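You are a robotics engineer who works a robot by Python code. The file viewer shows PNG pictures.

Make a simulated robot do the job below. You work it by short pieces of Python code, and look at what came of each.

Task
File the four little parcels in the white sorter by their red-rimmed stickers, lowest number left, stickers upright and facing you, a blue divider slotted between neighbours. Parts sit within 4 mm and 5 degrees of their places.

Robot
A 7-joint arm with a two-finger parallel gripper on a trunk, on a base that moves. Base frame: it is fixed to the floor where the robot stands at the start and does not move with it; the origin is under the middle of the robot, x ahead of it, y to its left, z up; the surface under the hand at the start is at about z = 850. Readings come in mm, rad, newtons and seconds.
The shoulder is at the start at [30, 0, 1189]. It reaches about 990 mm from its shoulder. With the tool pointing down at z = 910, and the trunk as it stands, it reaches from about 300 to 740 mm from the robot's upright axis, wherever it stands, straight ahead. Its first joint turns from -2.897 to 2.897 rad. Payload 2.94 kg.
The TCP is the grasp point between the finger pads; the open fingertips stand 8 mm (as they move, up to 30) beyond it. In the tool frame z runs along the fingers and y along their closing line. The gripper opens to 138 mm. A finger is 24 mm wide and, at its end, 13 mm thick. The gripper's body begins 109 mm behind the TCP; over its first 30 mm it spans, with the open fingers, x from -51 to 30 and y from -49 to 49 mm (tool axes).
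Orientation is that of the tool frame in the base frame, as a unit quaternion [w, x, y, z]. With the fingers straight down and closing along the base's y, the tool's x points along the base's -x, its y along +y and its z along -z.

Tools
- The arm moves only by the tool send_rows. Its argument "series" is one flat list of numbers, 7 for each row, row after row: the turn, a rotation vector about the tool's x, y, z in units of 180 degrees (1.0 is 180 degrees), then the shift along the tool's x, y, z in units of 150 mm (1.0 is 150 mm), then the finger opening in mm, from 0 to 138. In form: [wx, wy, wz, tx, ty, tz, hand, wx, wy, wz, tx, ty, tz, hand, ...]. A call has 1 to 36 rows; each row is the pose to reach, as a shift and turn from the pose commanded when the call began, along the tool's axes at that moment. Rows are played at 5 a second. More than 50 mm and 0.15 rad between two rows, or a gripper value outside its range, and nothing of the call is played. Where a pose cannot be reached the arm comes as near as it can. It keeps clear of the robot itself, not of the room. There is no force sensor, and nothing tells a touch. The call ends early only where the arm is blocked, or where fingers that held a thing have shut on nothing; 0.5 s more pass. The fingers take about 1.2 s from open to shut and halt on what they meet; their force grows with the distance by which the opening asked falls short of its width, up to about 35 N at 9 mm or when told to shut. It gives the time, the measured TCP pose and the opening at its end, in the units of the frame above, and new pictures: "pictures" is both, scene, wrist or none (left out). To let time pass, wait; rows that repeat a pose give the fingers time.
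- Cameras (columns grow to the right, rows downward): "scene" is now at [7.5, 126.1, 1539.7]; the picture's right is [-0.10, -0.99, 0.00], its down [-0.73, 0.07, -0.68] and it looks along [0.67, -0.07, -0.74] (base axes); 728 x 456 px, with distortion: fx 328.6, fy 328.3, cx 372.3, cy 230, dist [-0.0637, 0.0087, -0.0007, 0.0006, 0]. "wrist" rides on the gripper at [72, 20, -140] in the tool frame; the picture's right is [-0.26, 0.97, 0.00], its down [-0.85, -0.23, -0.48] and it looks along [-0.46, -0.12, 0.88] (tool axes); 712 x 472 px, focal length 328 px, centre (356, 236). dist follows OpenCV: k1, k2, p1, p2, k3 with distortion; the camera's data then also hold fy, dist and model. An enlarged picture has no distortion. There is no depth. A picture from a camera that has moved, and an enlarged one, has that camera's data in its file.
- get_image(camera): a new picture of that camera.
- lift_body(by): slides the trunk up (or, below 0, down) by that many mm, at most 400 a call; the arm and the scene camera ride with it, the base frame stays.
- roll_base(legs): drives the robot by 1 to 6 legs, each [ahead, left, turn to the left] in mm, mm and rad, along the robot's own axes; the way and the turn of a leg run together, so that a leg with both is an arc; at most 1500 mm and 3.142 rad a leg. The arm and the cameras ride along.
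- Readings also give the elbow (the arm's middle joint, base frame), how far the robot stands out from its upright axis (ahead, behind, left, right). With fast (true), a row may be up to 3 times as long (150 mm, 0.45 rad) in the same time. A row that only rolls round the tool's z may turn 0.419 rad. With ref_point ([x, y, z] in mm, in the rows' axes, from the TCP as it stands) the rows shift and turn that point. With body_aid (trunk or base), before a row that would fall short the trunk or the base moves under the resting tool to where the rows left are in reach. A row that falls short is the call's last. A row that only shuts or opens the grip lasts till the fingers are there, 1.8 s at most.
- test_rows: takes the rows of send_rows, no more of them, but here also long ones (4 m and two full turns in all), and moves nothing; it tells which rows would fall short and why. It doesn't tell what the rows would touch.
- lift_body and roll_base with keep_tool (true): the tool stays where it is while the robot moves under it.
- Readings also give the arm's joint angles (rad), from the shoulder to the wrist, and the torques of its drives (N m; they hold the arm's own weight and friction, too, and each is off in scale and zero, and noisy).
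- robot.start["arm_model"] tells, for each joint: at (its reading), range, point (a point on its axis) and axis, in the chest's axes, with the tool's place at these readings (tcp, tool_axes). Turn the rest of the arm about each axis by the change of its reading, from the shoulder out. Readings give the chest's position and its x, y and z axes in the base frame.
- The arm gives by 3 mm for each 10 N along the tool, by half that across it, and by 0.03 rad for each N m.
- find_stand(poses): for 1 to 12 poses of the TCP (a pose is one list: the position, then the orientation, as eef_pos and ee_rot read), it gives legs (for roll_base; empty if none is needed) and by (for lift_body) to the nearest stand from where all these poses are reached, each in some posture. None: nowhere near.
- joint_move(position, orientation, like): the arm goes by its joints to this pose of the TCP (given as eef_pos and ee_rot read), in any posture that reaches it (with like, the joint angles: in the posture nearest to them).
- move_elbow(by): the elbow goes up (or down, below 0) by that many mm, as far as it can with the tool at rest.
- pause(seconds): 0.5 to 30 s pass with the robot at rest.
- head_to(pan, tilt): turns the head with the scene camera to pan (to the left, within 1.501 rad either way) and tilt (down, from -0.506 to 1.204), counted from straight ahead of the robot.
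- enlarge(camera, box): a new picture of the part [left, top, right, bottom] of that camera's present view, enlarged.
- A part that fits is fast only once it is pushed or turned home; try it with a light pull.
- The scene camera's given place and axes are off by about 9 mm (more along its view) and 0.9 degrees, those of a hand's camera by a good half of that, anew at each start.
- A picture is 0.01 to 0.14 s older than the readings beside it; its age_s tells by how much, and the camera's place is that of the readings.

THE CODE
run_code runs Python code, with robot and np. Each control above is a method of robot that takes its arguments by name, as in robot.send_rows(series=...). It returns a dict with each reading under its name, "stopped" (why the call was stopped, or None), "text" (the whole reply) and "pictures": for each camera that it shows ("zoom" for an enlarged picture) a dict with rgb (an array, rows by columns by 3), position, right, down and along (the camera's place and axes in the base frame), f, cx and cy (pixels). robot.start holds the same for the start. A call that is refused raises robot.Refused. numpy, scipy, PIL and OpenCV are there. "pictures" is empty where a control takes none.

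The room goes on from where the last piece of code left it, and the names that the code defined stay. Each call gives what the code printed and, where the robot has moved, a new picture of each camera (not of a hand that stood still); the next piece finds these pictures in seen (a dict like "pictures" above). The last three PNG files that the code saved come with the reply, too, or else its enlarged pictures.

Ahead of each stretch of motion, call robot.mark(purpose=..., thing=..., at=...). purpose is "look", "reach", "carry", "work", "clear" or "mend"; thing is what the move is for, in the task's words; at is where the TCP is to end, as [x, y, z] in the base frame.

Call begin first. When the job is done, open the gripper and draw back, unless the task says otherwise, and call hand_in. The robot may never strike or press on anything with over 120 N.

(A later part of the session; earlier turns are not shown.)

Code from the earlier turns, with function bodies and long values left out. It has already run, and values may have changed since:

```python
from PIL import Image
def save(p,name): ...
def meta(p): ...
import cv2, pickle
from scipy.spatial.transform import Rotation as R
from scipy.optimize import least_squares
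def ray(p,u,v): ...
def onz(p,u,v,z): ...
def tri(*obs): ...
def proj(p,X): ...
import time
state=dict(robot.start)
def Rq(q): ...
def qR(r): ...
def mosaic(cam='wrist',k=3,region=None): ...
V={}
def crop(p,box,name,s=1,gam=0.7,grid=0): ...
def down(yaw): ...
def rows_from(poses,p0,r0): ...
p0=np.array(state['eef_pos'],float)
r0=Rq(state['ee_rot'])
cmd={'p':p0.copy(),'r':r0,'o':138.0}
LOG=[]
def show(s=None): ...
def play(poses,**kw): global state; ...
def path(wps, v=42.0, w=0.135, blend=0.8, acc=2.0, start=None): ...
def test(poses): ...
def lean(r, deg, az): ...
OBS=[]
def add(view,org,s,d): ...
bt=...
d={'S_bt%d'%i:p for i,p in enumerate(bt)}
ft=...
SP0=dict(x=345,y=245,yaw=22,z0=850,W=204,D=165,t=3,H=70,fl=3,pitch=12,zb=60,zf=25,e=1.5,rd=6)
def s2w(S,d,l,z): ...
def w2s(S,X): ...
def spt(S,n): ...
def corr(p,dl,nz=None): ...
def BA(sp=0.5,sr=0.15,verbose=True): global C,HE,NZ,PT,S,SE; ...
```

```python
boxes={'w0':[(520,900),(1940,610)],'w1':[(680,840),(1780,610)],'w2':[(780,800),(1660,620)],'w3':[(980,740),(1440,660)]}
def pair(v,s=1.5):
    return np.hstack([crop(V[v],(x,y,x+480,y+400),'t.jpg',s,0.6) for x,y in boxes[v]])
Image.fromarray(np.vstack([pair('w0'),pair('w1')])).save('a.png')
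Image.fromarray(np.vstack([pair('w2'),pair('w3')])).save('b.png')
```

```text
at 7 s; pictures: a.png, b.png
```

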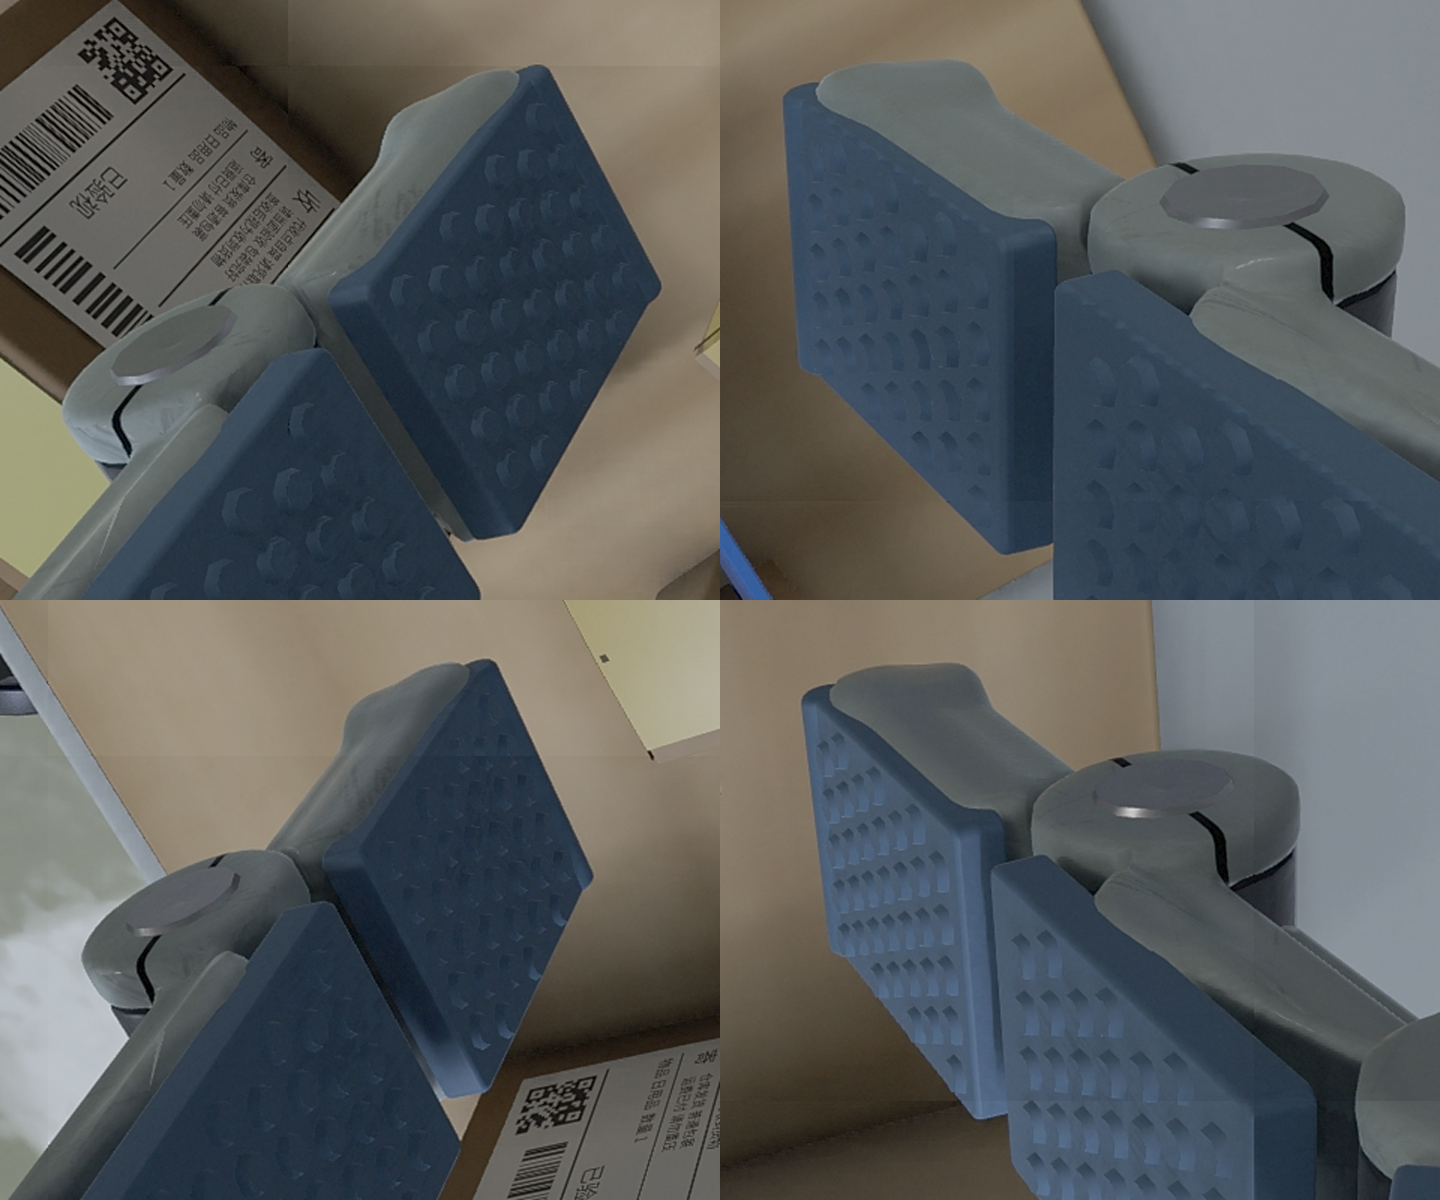

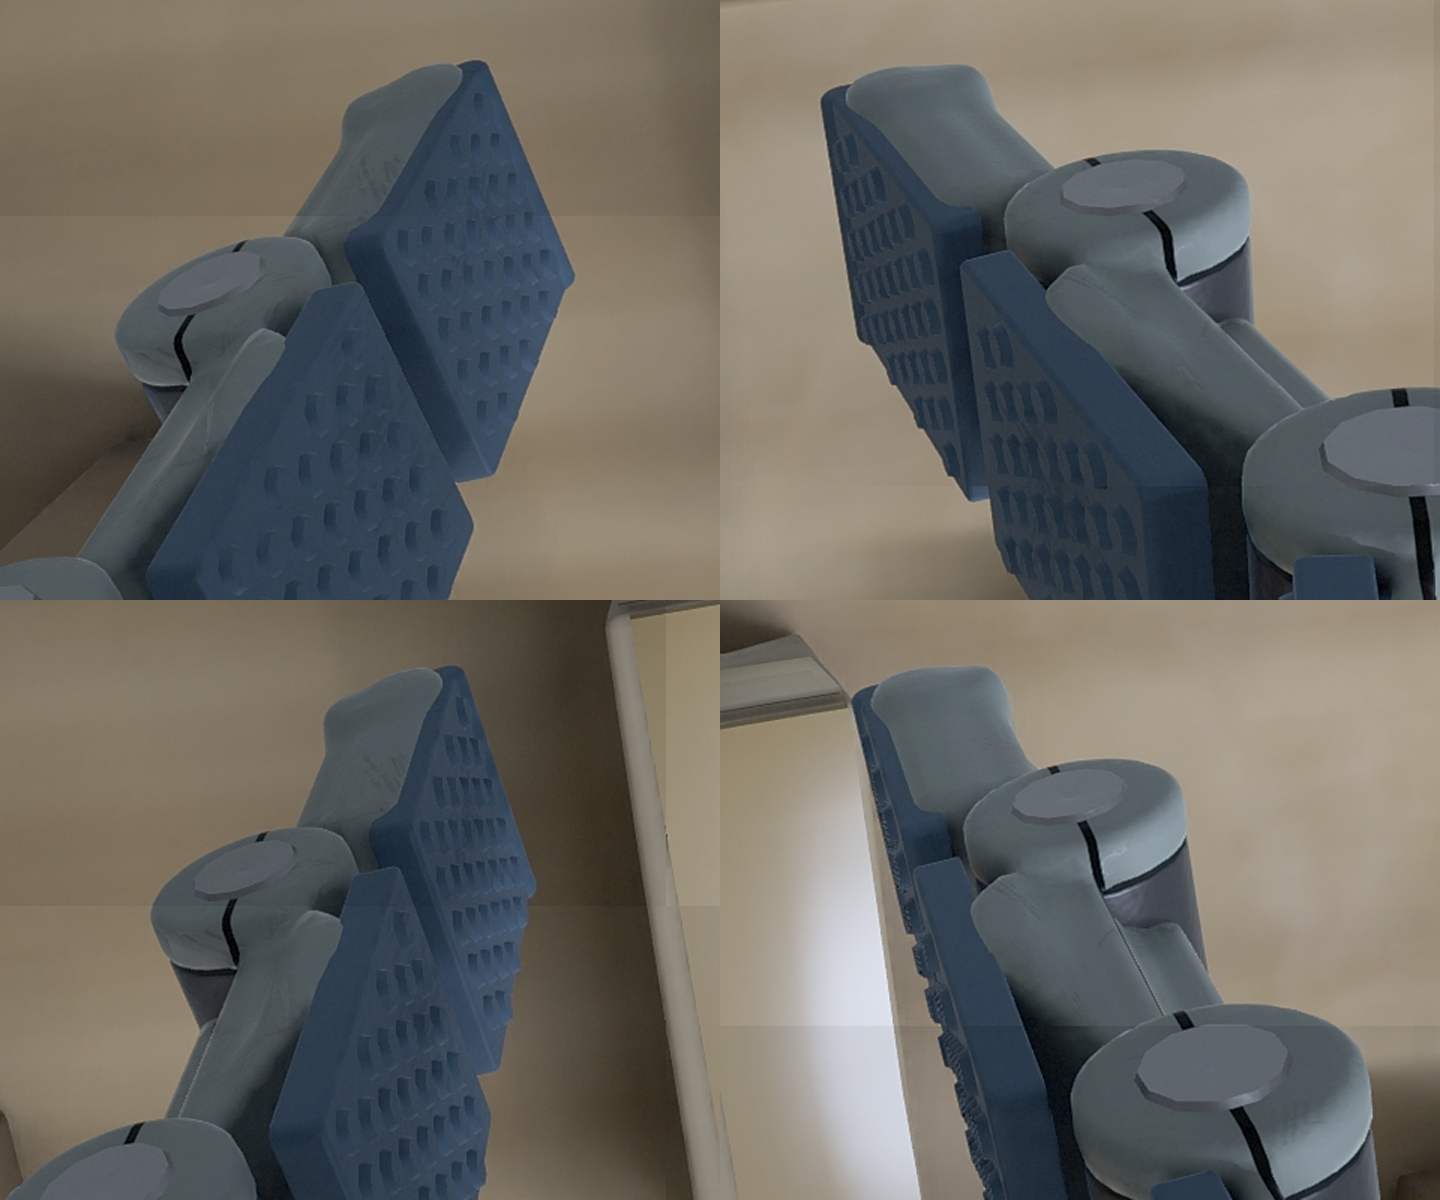

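```python
FP={'w0':[[(546,64),(663,290),(520,535),(174,340)],[(782,92),(800,372),(1002,556),(1245,192)]],
'w1':[[(494,657),(595,880),(488,1094),(183,898)],[(801,692),(832,951),(975,1120),(1164,784)]],
'w2':[[(486,59),(576,277),(494,477),(210,280)],[(820,92),(858,343),(969,503),(1123,184)]],
'w3':[[(462,665),(537,888),(498,1072),(245,867)],[(851,692),None,None,(1070,793)]]}
def toolcam(p):
    r=Rq(p['tq']).inv();q=dict(p)
    q.update(position=r.apply(p['position']-p['tp']),right=r.apply(p['right']),down=r.apply(p['down']),along=r.apply(p['along']));return q
for v in FP: print(v,{k:np.round(toolcam(V[v])[k],4).tolist() for k in ('position','right','along')},V[v]['tq'].tolist())
TC0=toolcam(V['w0'])
def fres(he,g):
    hw,gap,plen,cx,cy,cz=g[:6];zt=g[6:10];do=g[10:14];c=corr(TC0,he);r=[]
    for i,v in enumerate(FP):
        for s,sg in enumerate((-1,1)):
            y=(V[v]['opening']+do[i])/2
            Xs=[(hw,sg*(y+gap),zt[i]),(-hw,sg*(y+gap),zt[i]),(-hw,sg*(y+gap),zt[i]-plen),(cx,sg*(y+cy),zt[i]-cz)]
            for X,uv in zip(Xs,FP[v][s]):
                if uv is None: continue
                uv=np.array(boxes[v][s])+(np.array([uv[0]%720,uv[1]%600])+.5)/1.5
                r+=list((proj(c,np.array(X))[0]-uv)/1.2)
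    return np.r_[r,do/0.3]
g0=np.r_[11,0.5,27,13,10,33,8,18,24,30,0,0,0,0]
for pri in ([1.1,1.7,2.4,.11,.13,.21],[10,10,10,2,2,2]):
    sol=least_squares(lambda x:np.r_[fres(x[:6],x[6:]),(x[:6]-HE)/pri,(x[12]-8)/0.5],np.r_[HE,g0])
    print(sol.x[:6],sol.x[6:],np.sqrt(np.mean(sol.fun**2)),corr(TC0,sol.x[:6])['position'])
print(corr(TC0,HE)['position'])
```

```text
w0 {'position': [71.5, 21.8, -139.9], 'right': [-0.2606, 0.9655, -0.0005], 'along': [-0.4606, -0.1238, 0.879]} [0.0, 0.0, 1.0, 0.0]
w1 {'position': [73.6215, 20.4319, -138.003], 'right': [-0.2617, 0.9652, -0.0004], 'along': [-0.4618, -0.1247, 0.8782]} [-0.001, 0.573, 0.82, 0.0]
w2 {'position': [72.1802, 19.2781, -138.9454], 'right': [-0.2629, 0.9648, 0.0017], 'along': [-0.4573, -0.1261, 0.8803]} [-0.001, 0.96, 0.259, 0.111]
w3 {'position': [73.859, 19.2443, -138.4226], 'right': [-0.2643, 0.9645, -0.0005], 'along': [-0.4604, -0.1256, 0.8787]} [-0.001, 0.959, 0.259, 0.115]
[-3.91  2.8   0.64  0.69  0.23 -0.21] [11.84  0.38 33.47 12.69 13.83 36.27  8.13 19.89 26.03 30.05 -0.02  0.09 -0.08  0.02] 2.1779216381728745 [  69.85   17.3  -140.67]
[-2.95  7.83 -0.41  2.39 -0.09 -0.4 ] [12.02  0.72 34.48 11.97 14.3  37.33  8.01 20.42 26.97 31.36 -0.25  0.25  0.12 -0.12] 1.467995984519889 [  65.82   17.21 -143.99]
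[  72.67   19.98 -139.34]
at 7 s; pictures: none, as the robot has not moved
```

```python
AM=robot.start['arm_model']
def fk(s):
    q=np.array(s['joint angles'])-AM['at'];p=np.array(AM['tcp'],float);M=np.array(AM['tool_axes'],float).T
    for i in range(6,-1,-1):
        a=np.array(AM['axis'][i]);Q=R.from_rotvec(a/np.linalg.norm(a)*q[i]).as_matrix();c=np.array(AM['point'][i])
        p=c+Q@(p-c);M=Q@M
    A=np.array(s['chest axes']).T
    return A@p+s['chest position'],R.from_matrix(A@M)
MP=np.array([72.2,19.6,-139.6]);Ms=[R.from_matrix(np.c_[toolcam(V[v])['right'],toolcam(V[v])['down'],toolcam(V[v])['along']]) for v in FP];MR=R.concatenate(Ms).mean()
cm={'w0':(p0,r0),'w1':(np.array([540,168,1095.]),down(110)),'w2':(np.array([745,60,1070.]),cmd['r']),'w3':(np.array([745,60,1070.]),cmd['r'])}
for v,s in zip(FP,[robot.start]+LOG):
    p=V[v];rc=R.from_matrix(np.c_[p['right'],p['down'],p['along']])*MR.inv();pc=p['position']-rc.apply(MP)
    pf,rf=fk(s);c,cr=cm[v];p['cp']=c;p['cr']=cr;p['st']={k:x for k,x in s.items() if k!='pictures'}
    print(v,'cam',pc-c,np.degrees((rc*cr.inv()).as_rotvec()),'eef',p['tp']-c,np.degrees((Rq(p['tq'])*cr.inv()).as_rotvec()),'fk',pf-c,np.degrees((rf*cr.inv()).as_rotvec()),s['chest axes'])
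def fres(he,g):
    hw,gap,plen,cx,cy,cz=g[:6];zt=g[6:10];do=g[10:14];tl=g[14:18];c=corr(TC0,he);r=[]
    for i,v in enumerate(FP):
        for s,sg in enumerate((-1,1)):
            y=(V[v]['opening']+do[i])/2
            Xs=[(hw,sg*(y+gap),zt[i]),(-hw,sg*(y+gap+g[18]),zt[i]+g[19]),(-hw,sg*(y+gap+tl[i]),zt[i]-plen),(cx,sg*(y+cy+tl[i]),zt[i]-cz)]
            for X,uv in zip(Xs,FP[v][s]):
                if uv is None: continue
                uv=np.array(boxes[v][s])+(np.array([uv[0]%720,uv[1]%600])+.5)/1.5
                r+=list((proj(c,np.array(X))[0]-uv)/1.2)
    return np.r_[r,do/0.3,tl/2,g[18:20]/0.3]
g0=np.r_[11,0.5,27,13,10,33,8,18,24,30,np.zeros(10)]
for pri in ([1.3,2,2.4,.2,.2,.25],[10,10,10,2,2,2]):
    sol=least_squares(lambda x:np.r_[fres(x[:6],x[6:]),(x[:6]-HE)/pri,(x[12]-8)/0.5],np.r_[HE,g0])
    print(sol.x[:6],sol.x[6:],np.sqrt(np.mean(sol.fun**2)),corr(TC0,sol.x[:6])['position'])
    print(np.sqrt(np.diag(np.linalg.pinv(sol.jac.T@sol.jac))))
```

```text
w0 cam [0.79 2.4  0.32] [ 0.03 -0.02  0.1 ] eef [0. 0. 0.] [0. 0. 0.] fk [-0.31 -0.73  1.05] [ 0.01 -0.03  0.06] [[1.0, 0.0, 0.0], [0.0, 1.0, 0.0], [0.0, 0.0, 1.0]]
w1 cam [ 2.03  1.68 -0.26] [-0.04  0.06  0.15] eef [1.6 0.3 1.2] [0.07 0.09 0.11] fk [ 0.54 -0.73 -0.02] [-0.03  0.03 -0.02] [[1.0, 0.0, -0.0001], [0.0, 1.0, 0.0], [0.0001, 0.0, 1.0]]
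w2 cam [1.58 0.58 0.23] [0.16 0.16 0.2 ] eef [ 1.3 -0.1  1. ] [0.02 0.28 0.21] fk [ 0.42 -0.68  0.53] [0.15 0.21 0.13] [[1.0, 0.0, -0.0001], [0.0, 1.0, 0.0], [0.0001, 0.0, 1.0]]
w3 cam [2.77 0.95 0.42] [ 0.12 -0.15  0.12] eef [ 1.4 -0.3  1.2] [ 0.14 -0.18  0.24] fk [ 0.79 -1.23  0.4 ] [ 0.12 -0.14  0.07] [[1.0, 0.0, 0.0], [0.0, 1.0, 0.0], [0.0, 0.0, 1.0]]
[-4.26  0.59  0.78 -0.01  0.35 -0.13] [12.05 -0.11 31.77 13.06 12.33 35.55  8.02 19.57 25.58 29.52  0.08  0.04 -0.2   0.08  1.58  1.5   1.48  1.45 -0.04 -0.2 ] 0.5888169989940953 [  71.75   17.45 -139.49]
[0.35 0.54 0.82 0.17 0.11 0.03 0.09 0.23 0.3  0.19 0.34 0.43 0.49 0.52 0.53 0.55 0.25 0.21 0.2  0.27 0.18 0.16 0.15 0.17 0.11 0.25]
[-4.22  1.57  0.79  0.32  0.33 -0.17] [12.05 -0.07 31.98 12.97 12.37 35.85  8.   19.65 25.72 29.72  0.05  0.06 -0.18  0.07  1.4   1.37  1.39  1.4  -0.05 -0.12] 0.5317432382273553 [  70.9    17.27 -139.95]
[0.45 1.03 0.87 0.34 0.14 0.05 0.09 0.24 0.36 0.22 0.36 0.51 0.5  0.54 0.56 0.6  0.25 0.21 0.2  0.28 0.24 0.19 0.17 0.18 0.11 0.27]
at 7 s; pictures: none, as the robot has not moved
```

```python
def campose(p):
    rc=R.from_matrix(np.c_[p['right'],p['down'],p['along']])*MR.inv();return p['position']-rc.apply(MP),rc
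def offs():
    ws=[p for k,p in V.items() if k[0]=='w']
    return np.mean([p['tp']-campose(p)[0] for p in ws],0),np.mean([p['tp']-fk(p['st'])[0] for p in ws],0)
def setT(p):
    oc,of=offs();pc,rc=campose(p);pf,rf=fk(p['st'])
    p['T']=((p['tp']+pc+oc+pf+of)/3,R.concatenate([rc,rf,Rq(p['tq'])]).mean())
def wcam(p,he,nz=np.zeros(6)):
    c=corr(TC0,he);t=p['T'][0]+nz[:3];r=(R.from_rotvec(np.radians(nz[3:]))*p['T'][1]).as_matrix();q=dict(p)
    q.update(position=t+r@c['position'],right=r@c['right'],down=r@c['down'],along=r@c['along'],Tp=t,Tr=R.from_matrix(r));return q
def BA(sp=0.4,sr=0.08,verbose=True):
    global S,HE,SE,NZ,PT,C,FG
    views=sorted({o[0] for o in OBS});wv=[v for v in views if v[0]=='w']
    for v in V:
        if v[0]=='w': setT(V[v])
    names=sorted({o[1] for o in OBS if not o[1].startswith('S_')});names=[n for n in names if sum(o[1]==n for o in OBS)>1]
    ob=[o for o in OBS if o[1] in names or o[1].startswith('S_')]
    X0=[tri(*[(V[o[0]],o[2],o[3]) for o in ob if o[1]==n])[0] for n in names]
    x0=np.r_[np.zeros(12+6*len(wv)),list(SP0.values()),np.ravel(X0),g0];ng=len(g0)
    def un(x):
        he,se=x[:6],x[6:12];nz=dict(zip(wv,x[12:12+6*len(wv)].reshape(-1,6)));k=12+6*len(wv)
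        S=dict(zip(SP0,x[k:k+len(SP0)]));PT=dict(zip(names,x[k+len(SP0):-ng].reshape(-1,3)))
        C={v:(wcam(V[v],he,nz[v]) if v[0]=='w' else corr(V[v],se)) for v in views}
        return he,se,nz,S,PT,C
    ob=sorted(ob,key=lambda o:o[0])
    def f(x):
        he,se,nz,S,PT,C=un(x);r=[]
        for v in views:
            oo=[o for o in ob if o[0]==v]
            r.append(((proj(C[v],np.array([PT[o[1]] if o[1] in PT else spt(S,o[1]) for o in oo]))-np.array([o[2:] for o in oo]))/1.2).ravel())
        r+=[he/[4,4,4,.5,.5,.5],se/[6,6,9,.7,.7,.7]]+[n/[sp,sp,sp,sr,sr,sr] for n in nz.values()]+[[(S['t']-3)/.3,(S['fl']-3)/1,(x[-ng+6]-8.2)/.4],fres(he,x[-ng:])]
        return np.concatenate(r)
    sol=least_squares(f,x0,loss='soft_l1',f_scale=2.,x_scale='jac')
    HE,SE,NZ,S,PT,C=un(sol.x);res=sol.fun[:2*len(ob)].reshape(-1,2)*1.2;FG=sol.x[-ng:]
    sd=np.sqrt(np.diag(np.linalg.pinv(sol.jac.T@sol.jac)))
    print('rms',np.sqrt((res**2).mean()),'HE',HE,'+-',sd[:6],'SE',SE,'cam in tool',corr(TC0,HE)['position'],'FG',FG);print(NZ);k=12+6*len(wv)
    print({n:(round(float(v),2),round(float(s),2)) for (n,v),s in zip(S.items(),sd[k:])})
    print([(o[0],o[1],r) for o,r in zip(ob,res) if np.linalg.norm(r)>4])
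    if verbose:
        for n in names:
            if n[1] in 'nfLMR' : print(n,PT[n],w2s(S,PT[n]))
t0=time.time();BA();print(time.time()-t0)
def tipz(o): return 29.8-65.3+np.sqrt(65.3**2-((o-40)/2)**2)
```

```text
rms 0.9260454908193607 HE [-4.42  0.29  0.72 -0.09  0.4  -0.12] +- [0.19 0.3  0.76 0.07 0.06 0.03] SE [ 7.45 -6.16  6.62  0.53  1.08  0.91] cam in tool [  72.07   17.37 -139.41] FG [12.06 -0.05 31.78 13.14 12.35 35.61  8.23 19.76 25.76 29.7   0.14  0.05 -0.22  0.02  1.62  1.53  1.5   1.46 -0.03 -0.21]
{'w0': array([ 0.16, -0.16,  0.34, -0.01,  0.05, -0.14]), 'w1': array([-0.3 ,  0.27, -0.78, -0.06, -0.07,  0.11]), 'w3': array([ 0.1 , -0.06,  0.25,  0.01,  0.01,  0.01])}
{'x': (359.98, 0.44), 'y': (234.11, 0.39), 'yaw': (21.77, 0.07), 'z0': (859.83, 1.25), 'W': (202.11, 0.6), 'D': (165.11, 0.6), 't': (3.24, 0.23), 'H': (74.89, 0.9), 'fl': (3.13, 0.83), 'pitch': (11.9, 0.03), 'zb': (62.2, 1.04), 'zf': (27.93, 0.98), 'e': (3.33, 0.3), 'rd': (4.36, 0.43)}
[('w0', 'DLn', array([ 6.02, -0.18])), ('w0', 'S_BRt', array([-3.89, -1.37])), ('w1', 'Tnl', array([-1.25, -5.06])), ('w3', 'Tnl', array([4.5, 1.1]))]
Afl [598.32 193.52 986.94] [ 206.29 -126.11  127.11]
Afr [612.9  159.43 985.19] [ 207.17 -163.18  125.36]
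Anl [465.7  133.19 986.43] [  60.75 -132.94  126.6 ]
Anr [480.57 101.16 985.96] [  62.67 -168.2   126.13]
Anrb [480.76  99.33 860.11] [  62.17 -169.97    0.28]
DLn [471.73 343.72 941.22] [144.44  60.33  81.39]
DMf [642.24 352.79 941.49] [306.14   5.51  81.66]
DMn [492.64 292.67 941.52] [144.92   5.18  81.69]
DRf [662.64 301.93 941.18] [306.23 -49.29  81.35]
DRn [512.88 241.53 941.23] [144.75 -49.82  81.4 ]
Gfl [549.63  -8.65 959.66] [  86.07 -295.79   99.83]
Gfr [566.13 -54.61 959.5 ] [  84.35 -344.6    99.67]
Gnl [417.59 -57.42 959.43] [ -54.64 -292.1    99.6 ]
Gnlb [416.51 -56.39 859.07] [ -55.26 -290.75   -0.76]
Gnr [ 433.1  -101.6   959.78] [ -56.62 -338.88   99.95]
Tfl [754.89  69.14 981.34] [ 305.55 -299.69  121.51]
Tfr [765.51  45.11 982.04] [ 306.49 -325.95  122.21]
Tnl [620.01   7.87 981.09] [ 157.56 -306.55  121.26]
Tnlb [619.98   9.25 860.15] [ 158.05 -305.26    0.32]
Tnr [630.   -15.71 979.96] [ 158.08 -332.16  120.13]
Tnrb [630.3  -15.17 860.59] [ 158.57 -331.77    0.77]
Yfl [696.94 -96.78 957.06] [ 190.18 -432.27   97.23]
Yflb [695.49 -97.26 860.08] [ 188.65 -432.19    0.25]
Yfr [ 713.54 -142.62  954.79] [ 188.59 -481.01   94.96]
Ynl [ 564.61 -151.46  955.27] [  47.01 -433.97   95.44]
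9.633388042449951
at 7 s; pictures: none, as the robot has not moved
```

```python
def snap(name,k=4,region=None):
    p=mosaic('wrist',k,region);p['st']={a:x for a,x in state.items() if a!='pictures'};p['cp']=cmd['p'].copy();p['cr']=cmd['r']
    V[name]=p;setT(p);C[name]=wcam(p,HE)
    print(name,'T-cmd',p['T'][0]-cmd['p'],np.degrees((p['T'][1]*cmd['r'].inv()).as_rotvec()),'T in sorter',w2s(S,p['T'][0]));return p
YW=S['yaw']+180
c=(PT['DRf']+PT['DRn'])/2
ps=path([([c[0]+5,c[1]-8,1062],down(YW-8),34),([c[0],c[1],996],down(YW),34,25)],w=0.142)
tx=test(ps);print(len(ps),tx)
if tx.startswith('every'):
    robot.mark(purpose='reach',thing='blue divider (right one)',at=[float(c[0]),float(c[1]),945])
    play(ps)
    snap('w4');crop(V['w4'],(0,0,2848,1888),'a.png',0.5)
```

```text
25 every row is in reach
t 12.3 stop None pos [588.5, 271.5, 994.3] yaw -158.10 tilt(deg x,y) [-0.34 -0.07] open 33.8 
  cmd [587.76 271.73 996.  ] joints [-0.15, 0.934, 0.569, 1.183, -0.492, 1.162, 0.346] elbow [329.3, 63.6, 1381.0] 
  torq [0.57, -14.12, 3.54, -6.73, -0.21, 0.07, 0.22] base [0.3, -1.4, -0.004] chest [-0.5, -0.1, 1188.7]
w4 T-cmd [ 0.77 -0.17 -0.96] [-0.1   0.3   0.02] T in sorter [226.15 -50.   135.21]
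at 12 s; pictures: scene, wrist, a.png
```

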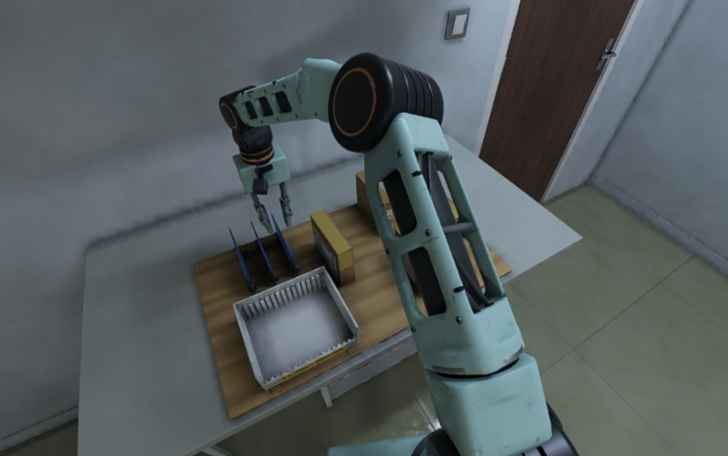

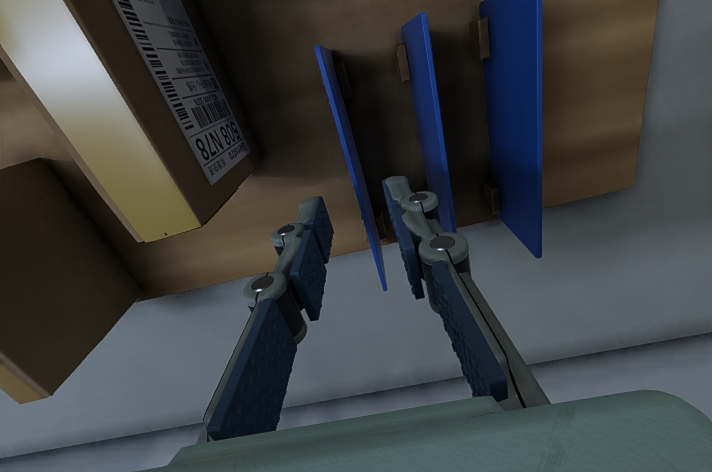

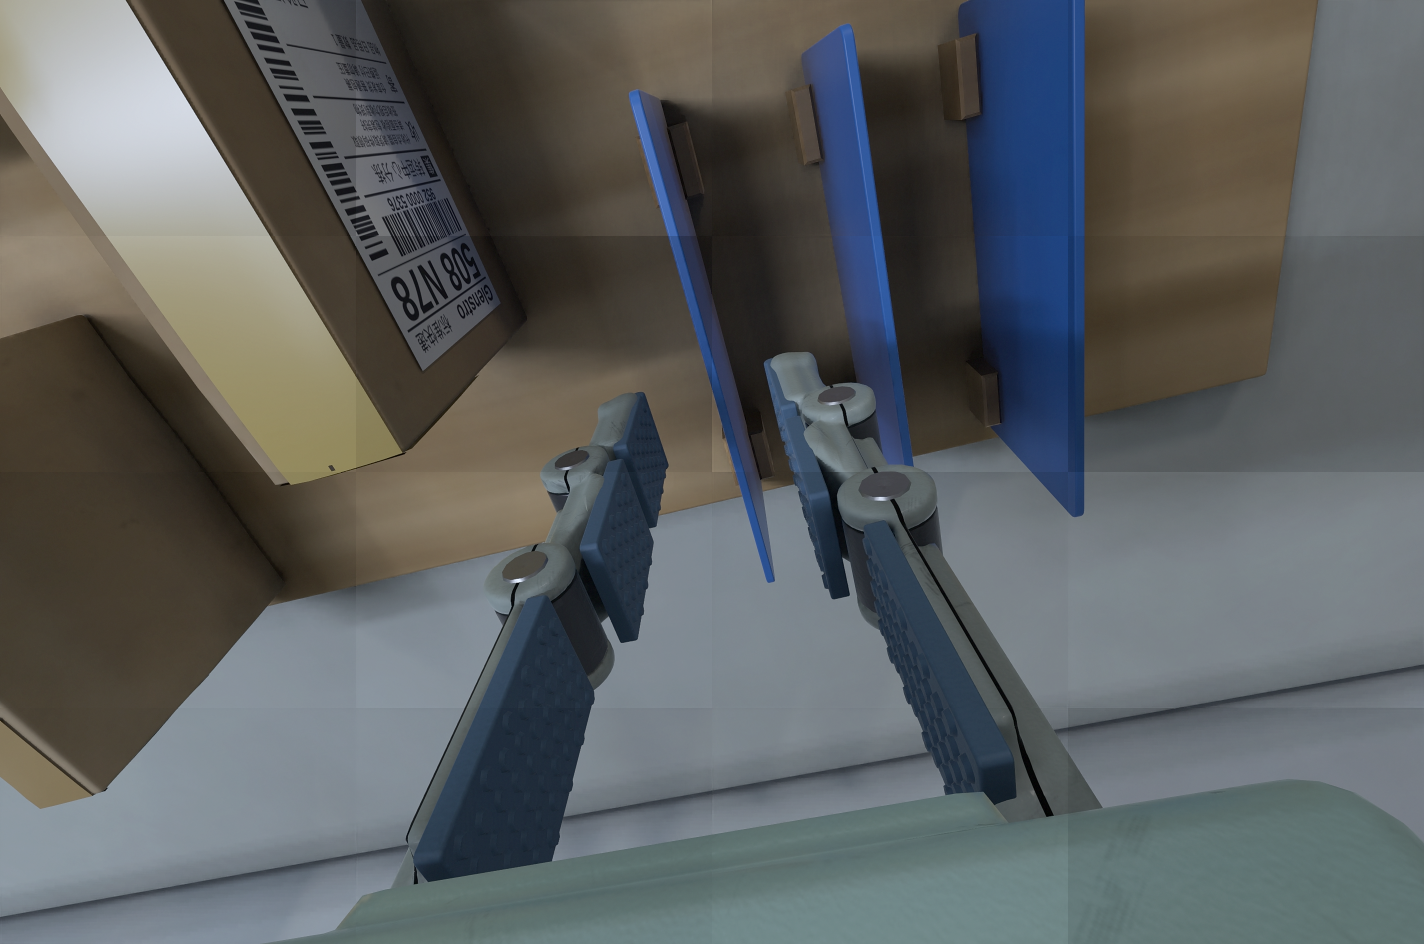

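```python
def patches(view,pts,name,h=40,s=4,cols=4,gam=0.6):
    c=C[view];tiles=[];info={}
    for n,X in pts.items():
        u,v=proj(c,X)[0];x,y=int(round(u))-h,int(round(v))-h
        im=crop(V[view],(x,y,x+2*h,y+2*h),'t.jpg',s,gam).copy()
        cv2.circle(im,(int((u-x)*s),int((v-y)*s)),3,(255,0,0),1);cv2.putText(im,n,(4,16),0,0.6,(255,255,0),1);im[0]=255;im[:,0]=255
        i=len(tiles);info[n]=(x-(i%cols)*2*h,y-(i//cols)*2*h,s);tiles.append(im)
    while len(tiles)%cols: tiles.append(np.zeros_like(tiles[0]))
    Image.fromarray(np.vstack([np.hstack(tiles[i:i+cols]) for i in range(0,len(tiles),cols)])).save(name)
    PI.setdefault(view,{}).update(info)
PI={}
def puv(view,n,uv):
    x,y,s=PI[view][n];return x+(uv[0]+.5)/s,y+(uv[1]+.5)/s
def addp(view,d):
    for n,uv in d.items(): OBS.append((view,n)+puv(view,n,uv))
pts={n:PT[n] for n in 'Adf Al2 Al3 Afl DRn DRf DMn Tnlb'.split()};pts['DLf']=s2w(S,306,60.4,81.5);pts['Tfl']=PT['Tfl'];pts['Afr']=PT['Afr']
patches('w4',pts,'a.png')
```

```text
at 12 s; pictures: a.png
```

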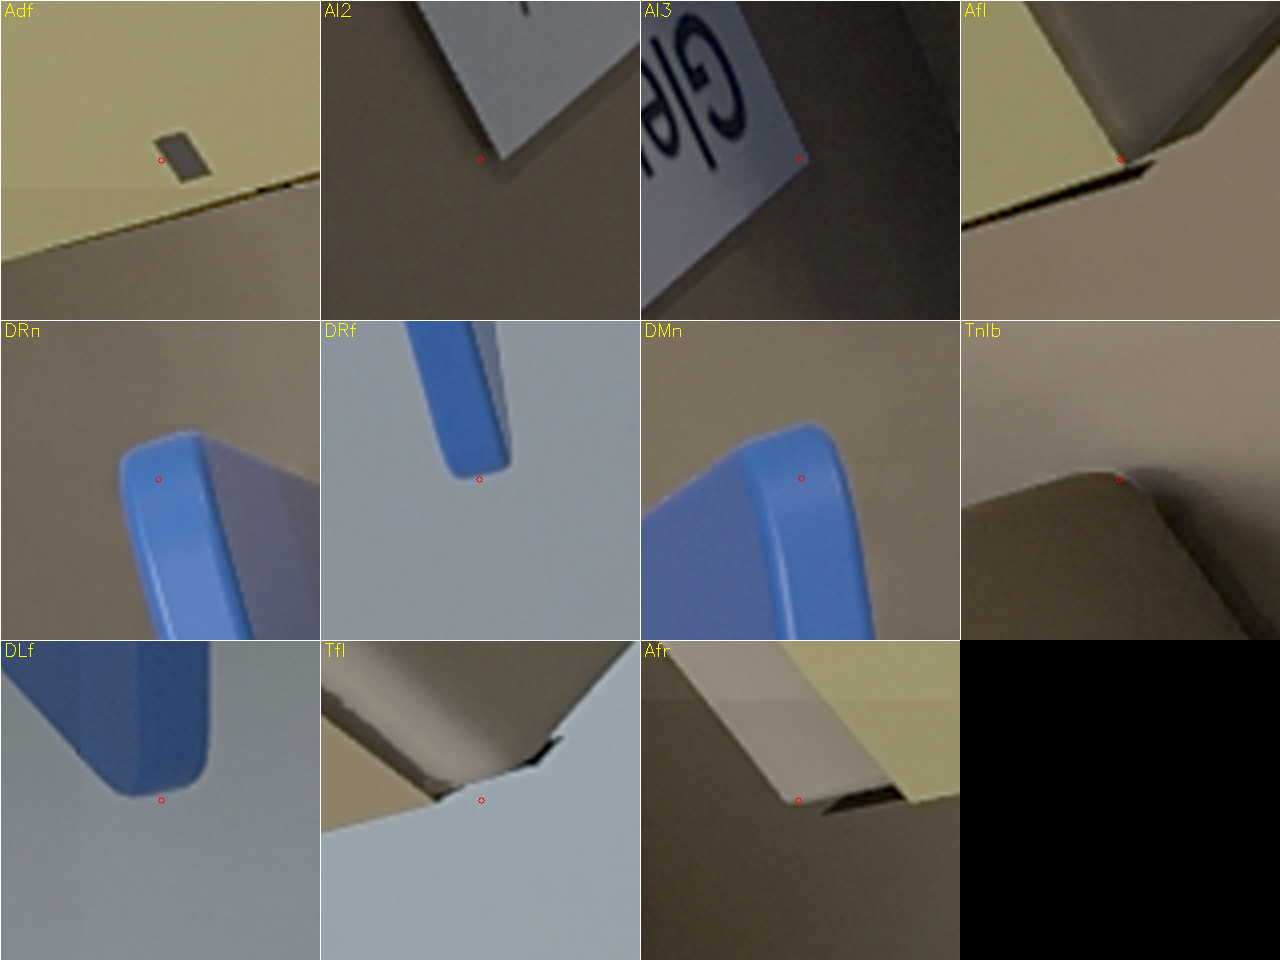

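```python
addp('w4',dict(Adf=(182,157),Al2=(502,161),Al3=(810,162),Afl=(1130,164),DRn=(163,472),DRf=(481,474),DMn=(794,468),Tnlb=(1120,472),Afr=(792,803),DLf=(168,790)))
add('w0',(800,680),1,dict(DLf=(1287,516)))
OBS[:]=[o for o in OBS if (o[0],o[1]) not in (('w0','DLn'),('w1','Tnl'))]
BA(verbose=False)
for n in ['DRn','DRf','DMn','DMf','DLn','DLf']: print(n,PT[n],w2s(S,PT[n]))
zt=PT['DRn'][2]
print(w2s(S,onz(C['w4'],*puv('w4','DRn',(158,440)),zt-3)))
print('thick',w2s(S,onz(C['w4'],*puv('w4','DRn',(156,636)),zt)),w2s(S,onz(C['w4'],*puv('w4','DRn',(243,615)),zt)))
print('TCP',w2s(S,C['w4']['Tp']))
```

```text
rms 0.8148798673727784 HE [-4.4   0.24  0.56 -0.1   0.39 -0.12] +- [0.18 0.28 0.68 0.06 0.05 0.03] SE [ 7.67 -6.17  6.19  0.52  1.07  0.89] cam in tool [  72.19   17.43 -139.52] FG [12.07 -0.01 31.79 13.15 12.41 35.62  8.23 19.78 25.78 29.72  0.18  0.06 -0.23 -0.02  1.65  1.55  1.51  1.46 -0.03 -0.21]
{'w0': array([ 0.11, -0.1 ,  0.23, -0.02,  0.07, -0.13]), 'w1': array([-0.25,  0.29, -0.66, -0.04, -0.07,  0.12]), 'w3': array([ 0.12, -0.03,  0.2 ,  0.  ,  0.02,  0.02]), 'w4': array([-0.  , -0.11,  0.08,  0.01, -0.02, -0.01])}
{'x': (359.82, 0.39), 'y': (234.11, 0.31), 'yaw': (21.78, 0.06), 'z0': (859.51, 1.22), 'W': (202.2, 0.58), 'D': (165.17, 0.59), 't': (3.26, 0.23), 'H': (75.01, 0.91), 'fl': (3.17, 0.83), 'pitch': (11.9, 0.03), 'zb': (62.43, 1.05), 'zf': (28.17, 0.98), 'e': (3.38, 0.3), 'rd': (4.36, 0.44)}
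[('w0', 'S_BRt', array([-3.9 , -1.28]))]
DRn [512.64 241.57 941.11] [144.67 -49.79  81.59]
DRf [662.59 301.96 941.04] [306.33 -49.36  81.52]
DMn [492.37 292.46 941.49] [144.73   4.99  81.97]
DMf [642.15 352.9  941.29] [306.25   5.53  81.78]
DLn [471.29 344.57 940.72] [144.5   61.2   81.21]
DLf [620.99 403.44 941.92] [305.36  60.31  82.41]
[143.59 -49.93  78.59]
thick [148.98 -51.44  81.59] [149.13 -48.53  81.59]
TCP [226.23 -50.2  135.61]
at 12 s; pictures: none, as the robot has not moved
```

```python
def sv(d,l,z=0): return R.from_euler('z',S['yaw'],degrees=True).apply([d,l,z])
g=cmd['p']+sv(-0.6,0.5);g[2]=945.5
play(path([(g,None,18,22)],acc=1.5)+[(g,cmd['r'],0)])
snap('w5',4,(220,0,500,354));crop(V['w5'],(880,0,2000,1416),'a.png',0.8);
```

```text
t 14.2 stop None pos [587.4, 272.6, 946.5] yaw -158.21 tilt(deg x,y) [ 0.13 -0.09] open 2.7 
  cmd [587.02 271.97 945.5 ] joints [-0.164, 0.99, 0.534, 1.222, -0.515, 1.059, 0.367] elbow [340.6, 70.0, 1363.2] 
  torq [0.93, -14.12, 3.72, -6.36, -0.22, 0.12, 0.17] base [0.3, -1.4, -0.004] chest [-0.5, -0.1, 1188.7]
w5 T-cmd [0.31 0.45 0.66] [-0.15 -0.21  0.02] T in sorter [225.48 -48.85  86.64]
at 14 s; pictures: scene, wrist, a.png
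```

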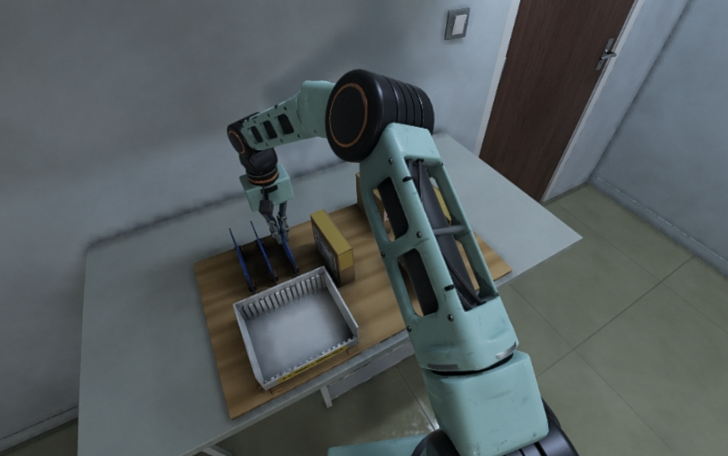

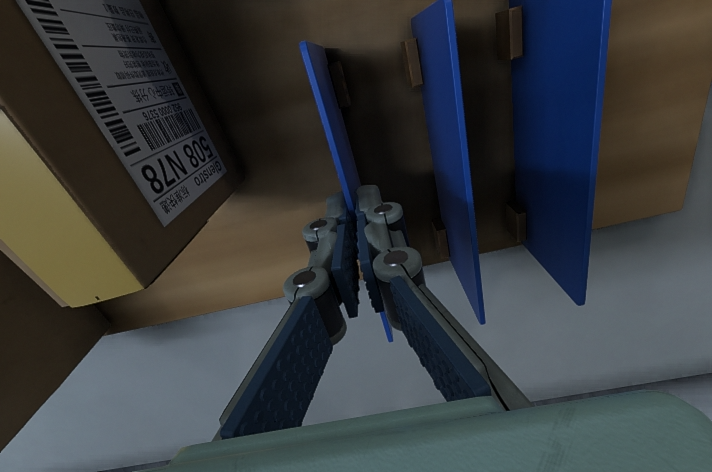

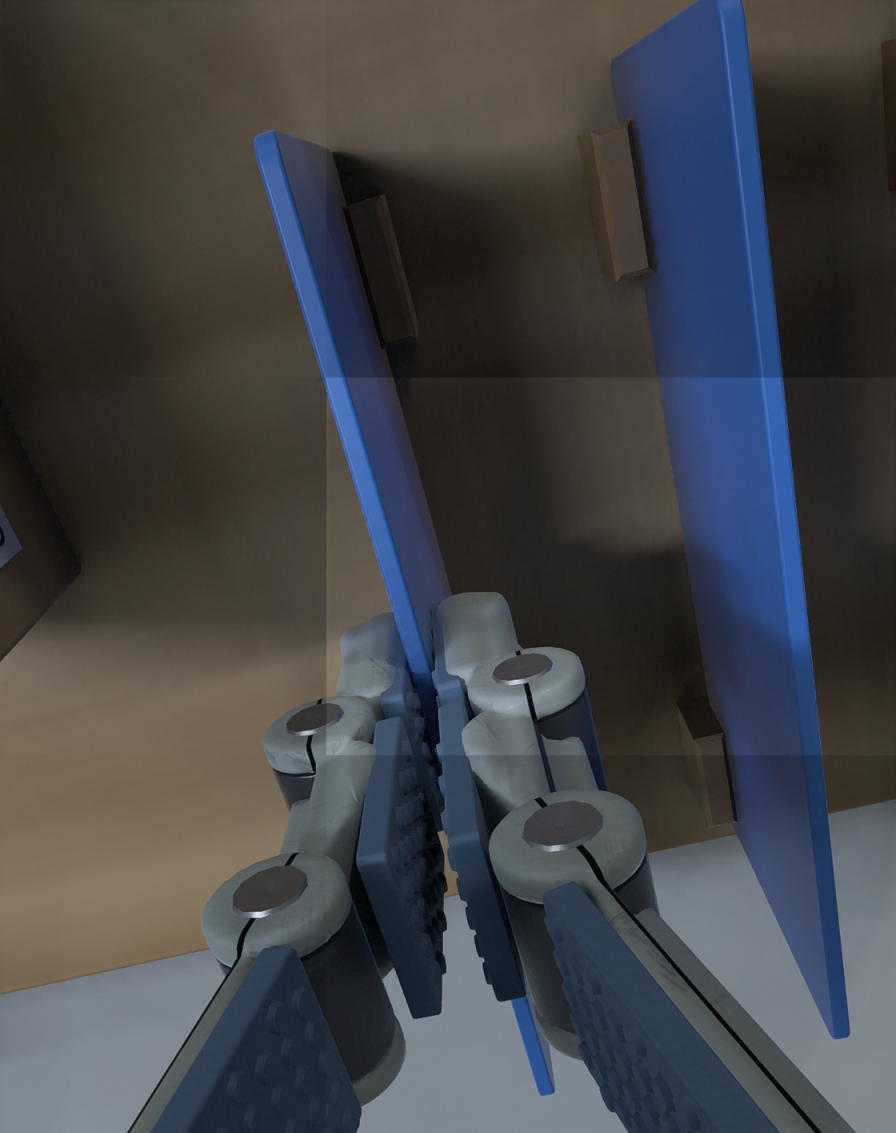

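```python
def slot(k): return (8.5-k)*S['pitch']
robot.mark(purpose='carry',thing='blue divider into slot 12 of the sorter',at=[float(x) for x in s2w(S,0,slot(12),89.5)])
g=cmd['p'].copy()
ps=path([(g+[0,0,35],None,None,20),(g+sv(0,0,70),None,None,32),(g+sv(-30,1,102),None,None,36),(s2w(S,25,slot(12),186),None,None,40),(s2w(S,-1,slot(12),172),None,None,25)])
for p in ps: print(w2s(S,p[0]),end=' ')
tx=test(ps);print(tx)
if tx.startswith('every'):
    play(ps)
    snap('w6');crop(V['w6'],(0,0,2848,1888),'a.png',0.5)
    V['s6']=mosaic('scene',6,(225,220,370,400));crop(V['s6'],(1350,1320,2220,2400),'b.png',1.2)
```

```text
[225.02 -49.16  90.6 ] [225.02 -49.16 104.4 ] [225.02 -49.16 126.98] [219.75 -48.98 154.49] [200.02 -48.3  178.1 ] [167.32 -47.1  187.39] [129.18 -45.64 187.22] [ 90.89 -44.18 186.77] [ 52.77 -42.73 186.21] [ 21.07 -41.83 181.63] [  4.02 -41.67 174.7 ] [ -1.   -41.67 172.  ] every row is in reach
t 17.0 stop None pos [375.9, 193.9, 1030.7] yaw -158.21 tilt(deg x,y) [-0.13  0.09] open 2.7 
  cmd [ 374.36  195.05 1031.51] joints [0.099, 0.328, 0.702, 2.1, -0.29, 0.81, 0.4] elbow [172.1, 8.0, 1523.2] 
  torq [1.09, -6.95, 1.91, -6.11, -0.14, 0.19, 0.14] base [0.3, -1.4, -0.004] chest [-0.4, -0.0, 1188.6]
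w6 T-cmd [ 1.09 -0.55  0.08] [ 0.02  0.13 -0.01] T in sorter [ -0.19 -42.58 172.08]
at 17 s; pictures: scene, wrist, a.png, b.png
```

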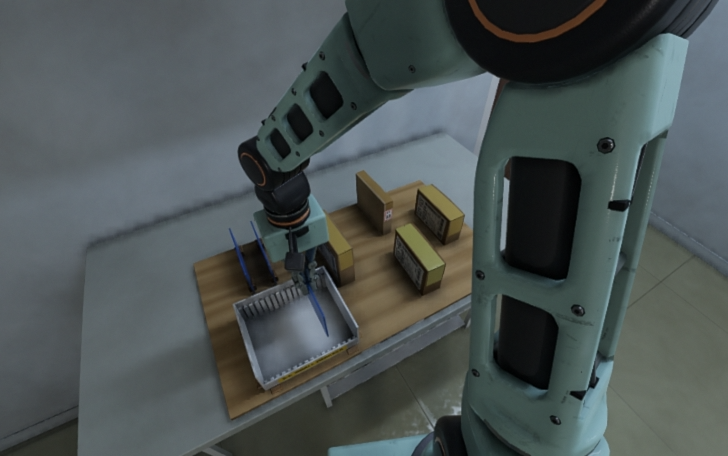

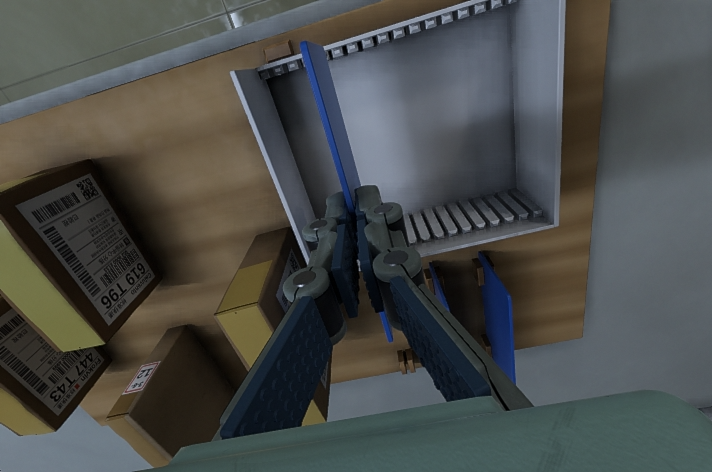

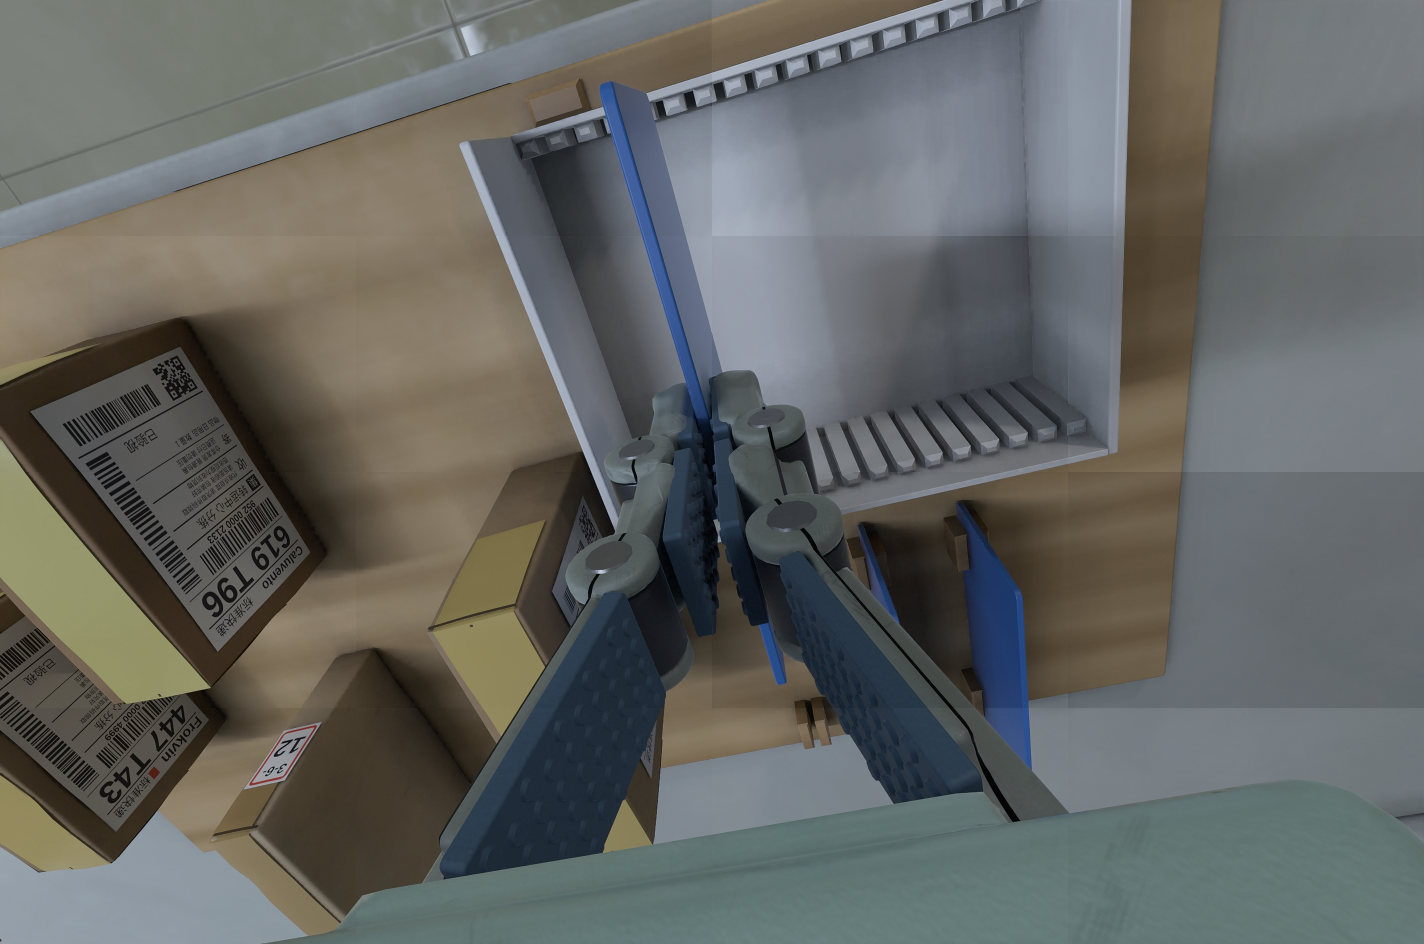

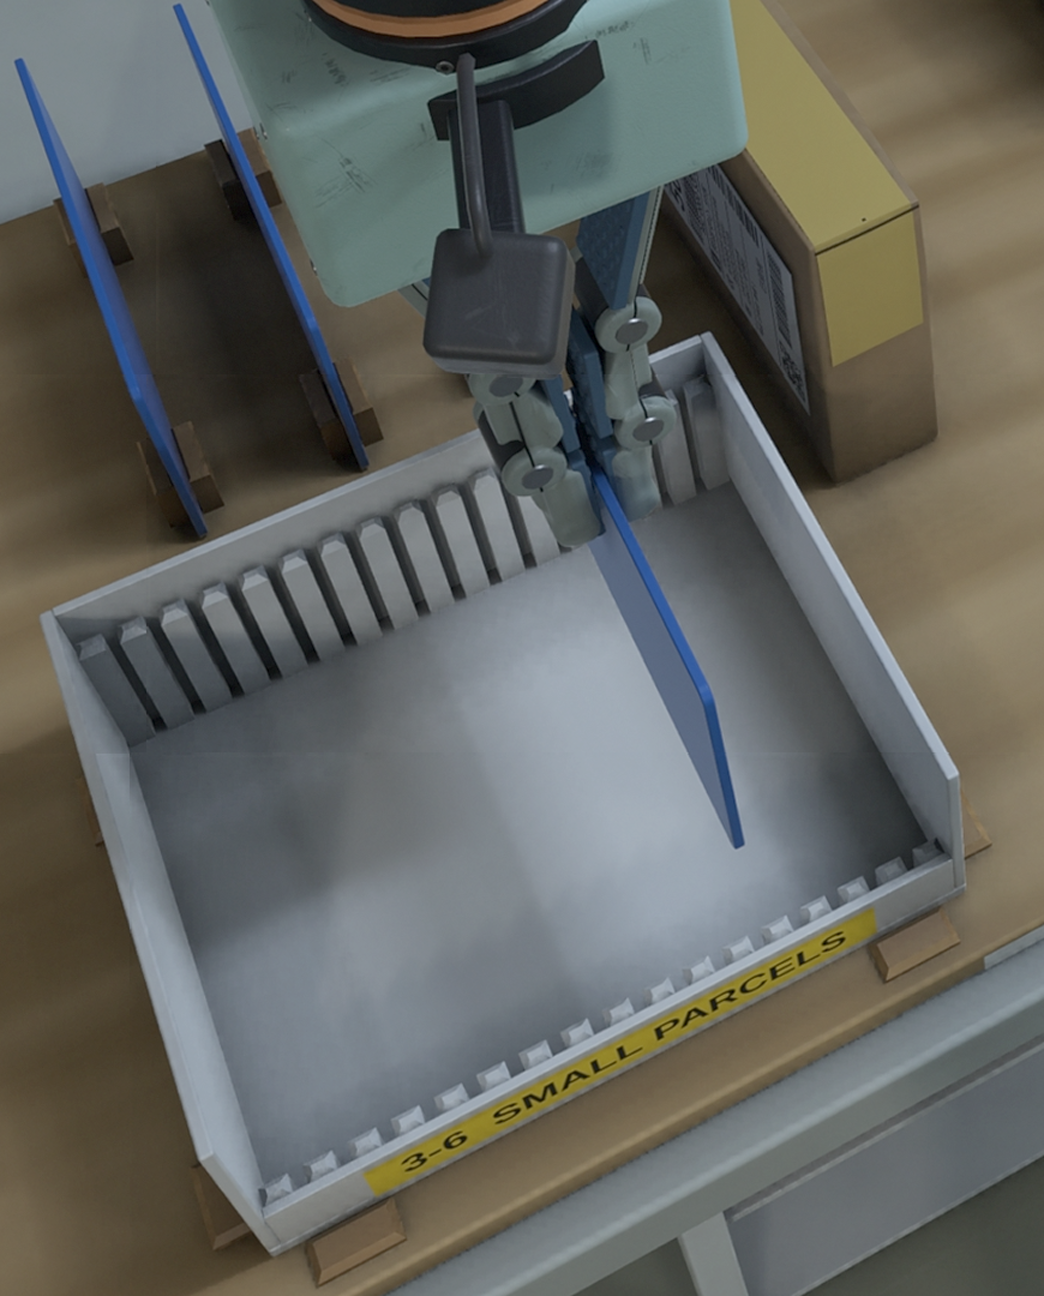

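```python
pts={n:spt(S,n) for n in 'S_ft1 S_ft4 S_ft8 S_ft10 S_ft11 S_ft14 S_bt0 S_bt3 S_bt6 S_bt8 S_FRt S_BLt S_iBL'.split()}
pts.update({n:PT[n] for n in 'Adn Gl1 Gl2 Gl4 Gdf Ts1 Yred'.split()})
patches('w6',pts,'a.png',h=35,s=4,cols=5)
c=C['w6']
patches('w6',{'hn':c['Tp']+c['Tr'].apply([82,0,7]),'hb':c['Tp']+c['Tr'].apply([82,1.5,83]),'hf':c['Tp']+c['Tr'].apply([-81,0,5])},'b.png')
patches('w5',{n:PT[n] for n in 'Adf Al2 Al3 Afl DMf DLf'.split()},'c.png')
```

```text
at 17 s; pictures: a.png, b.png, c.png
```

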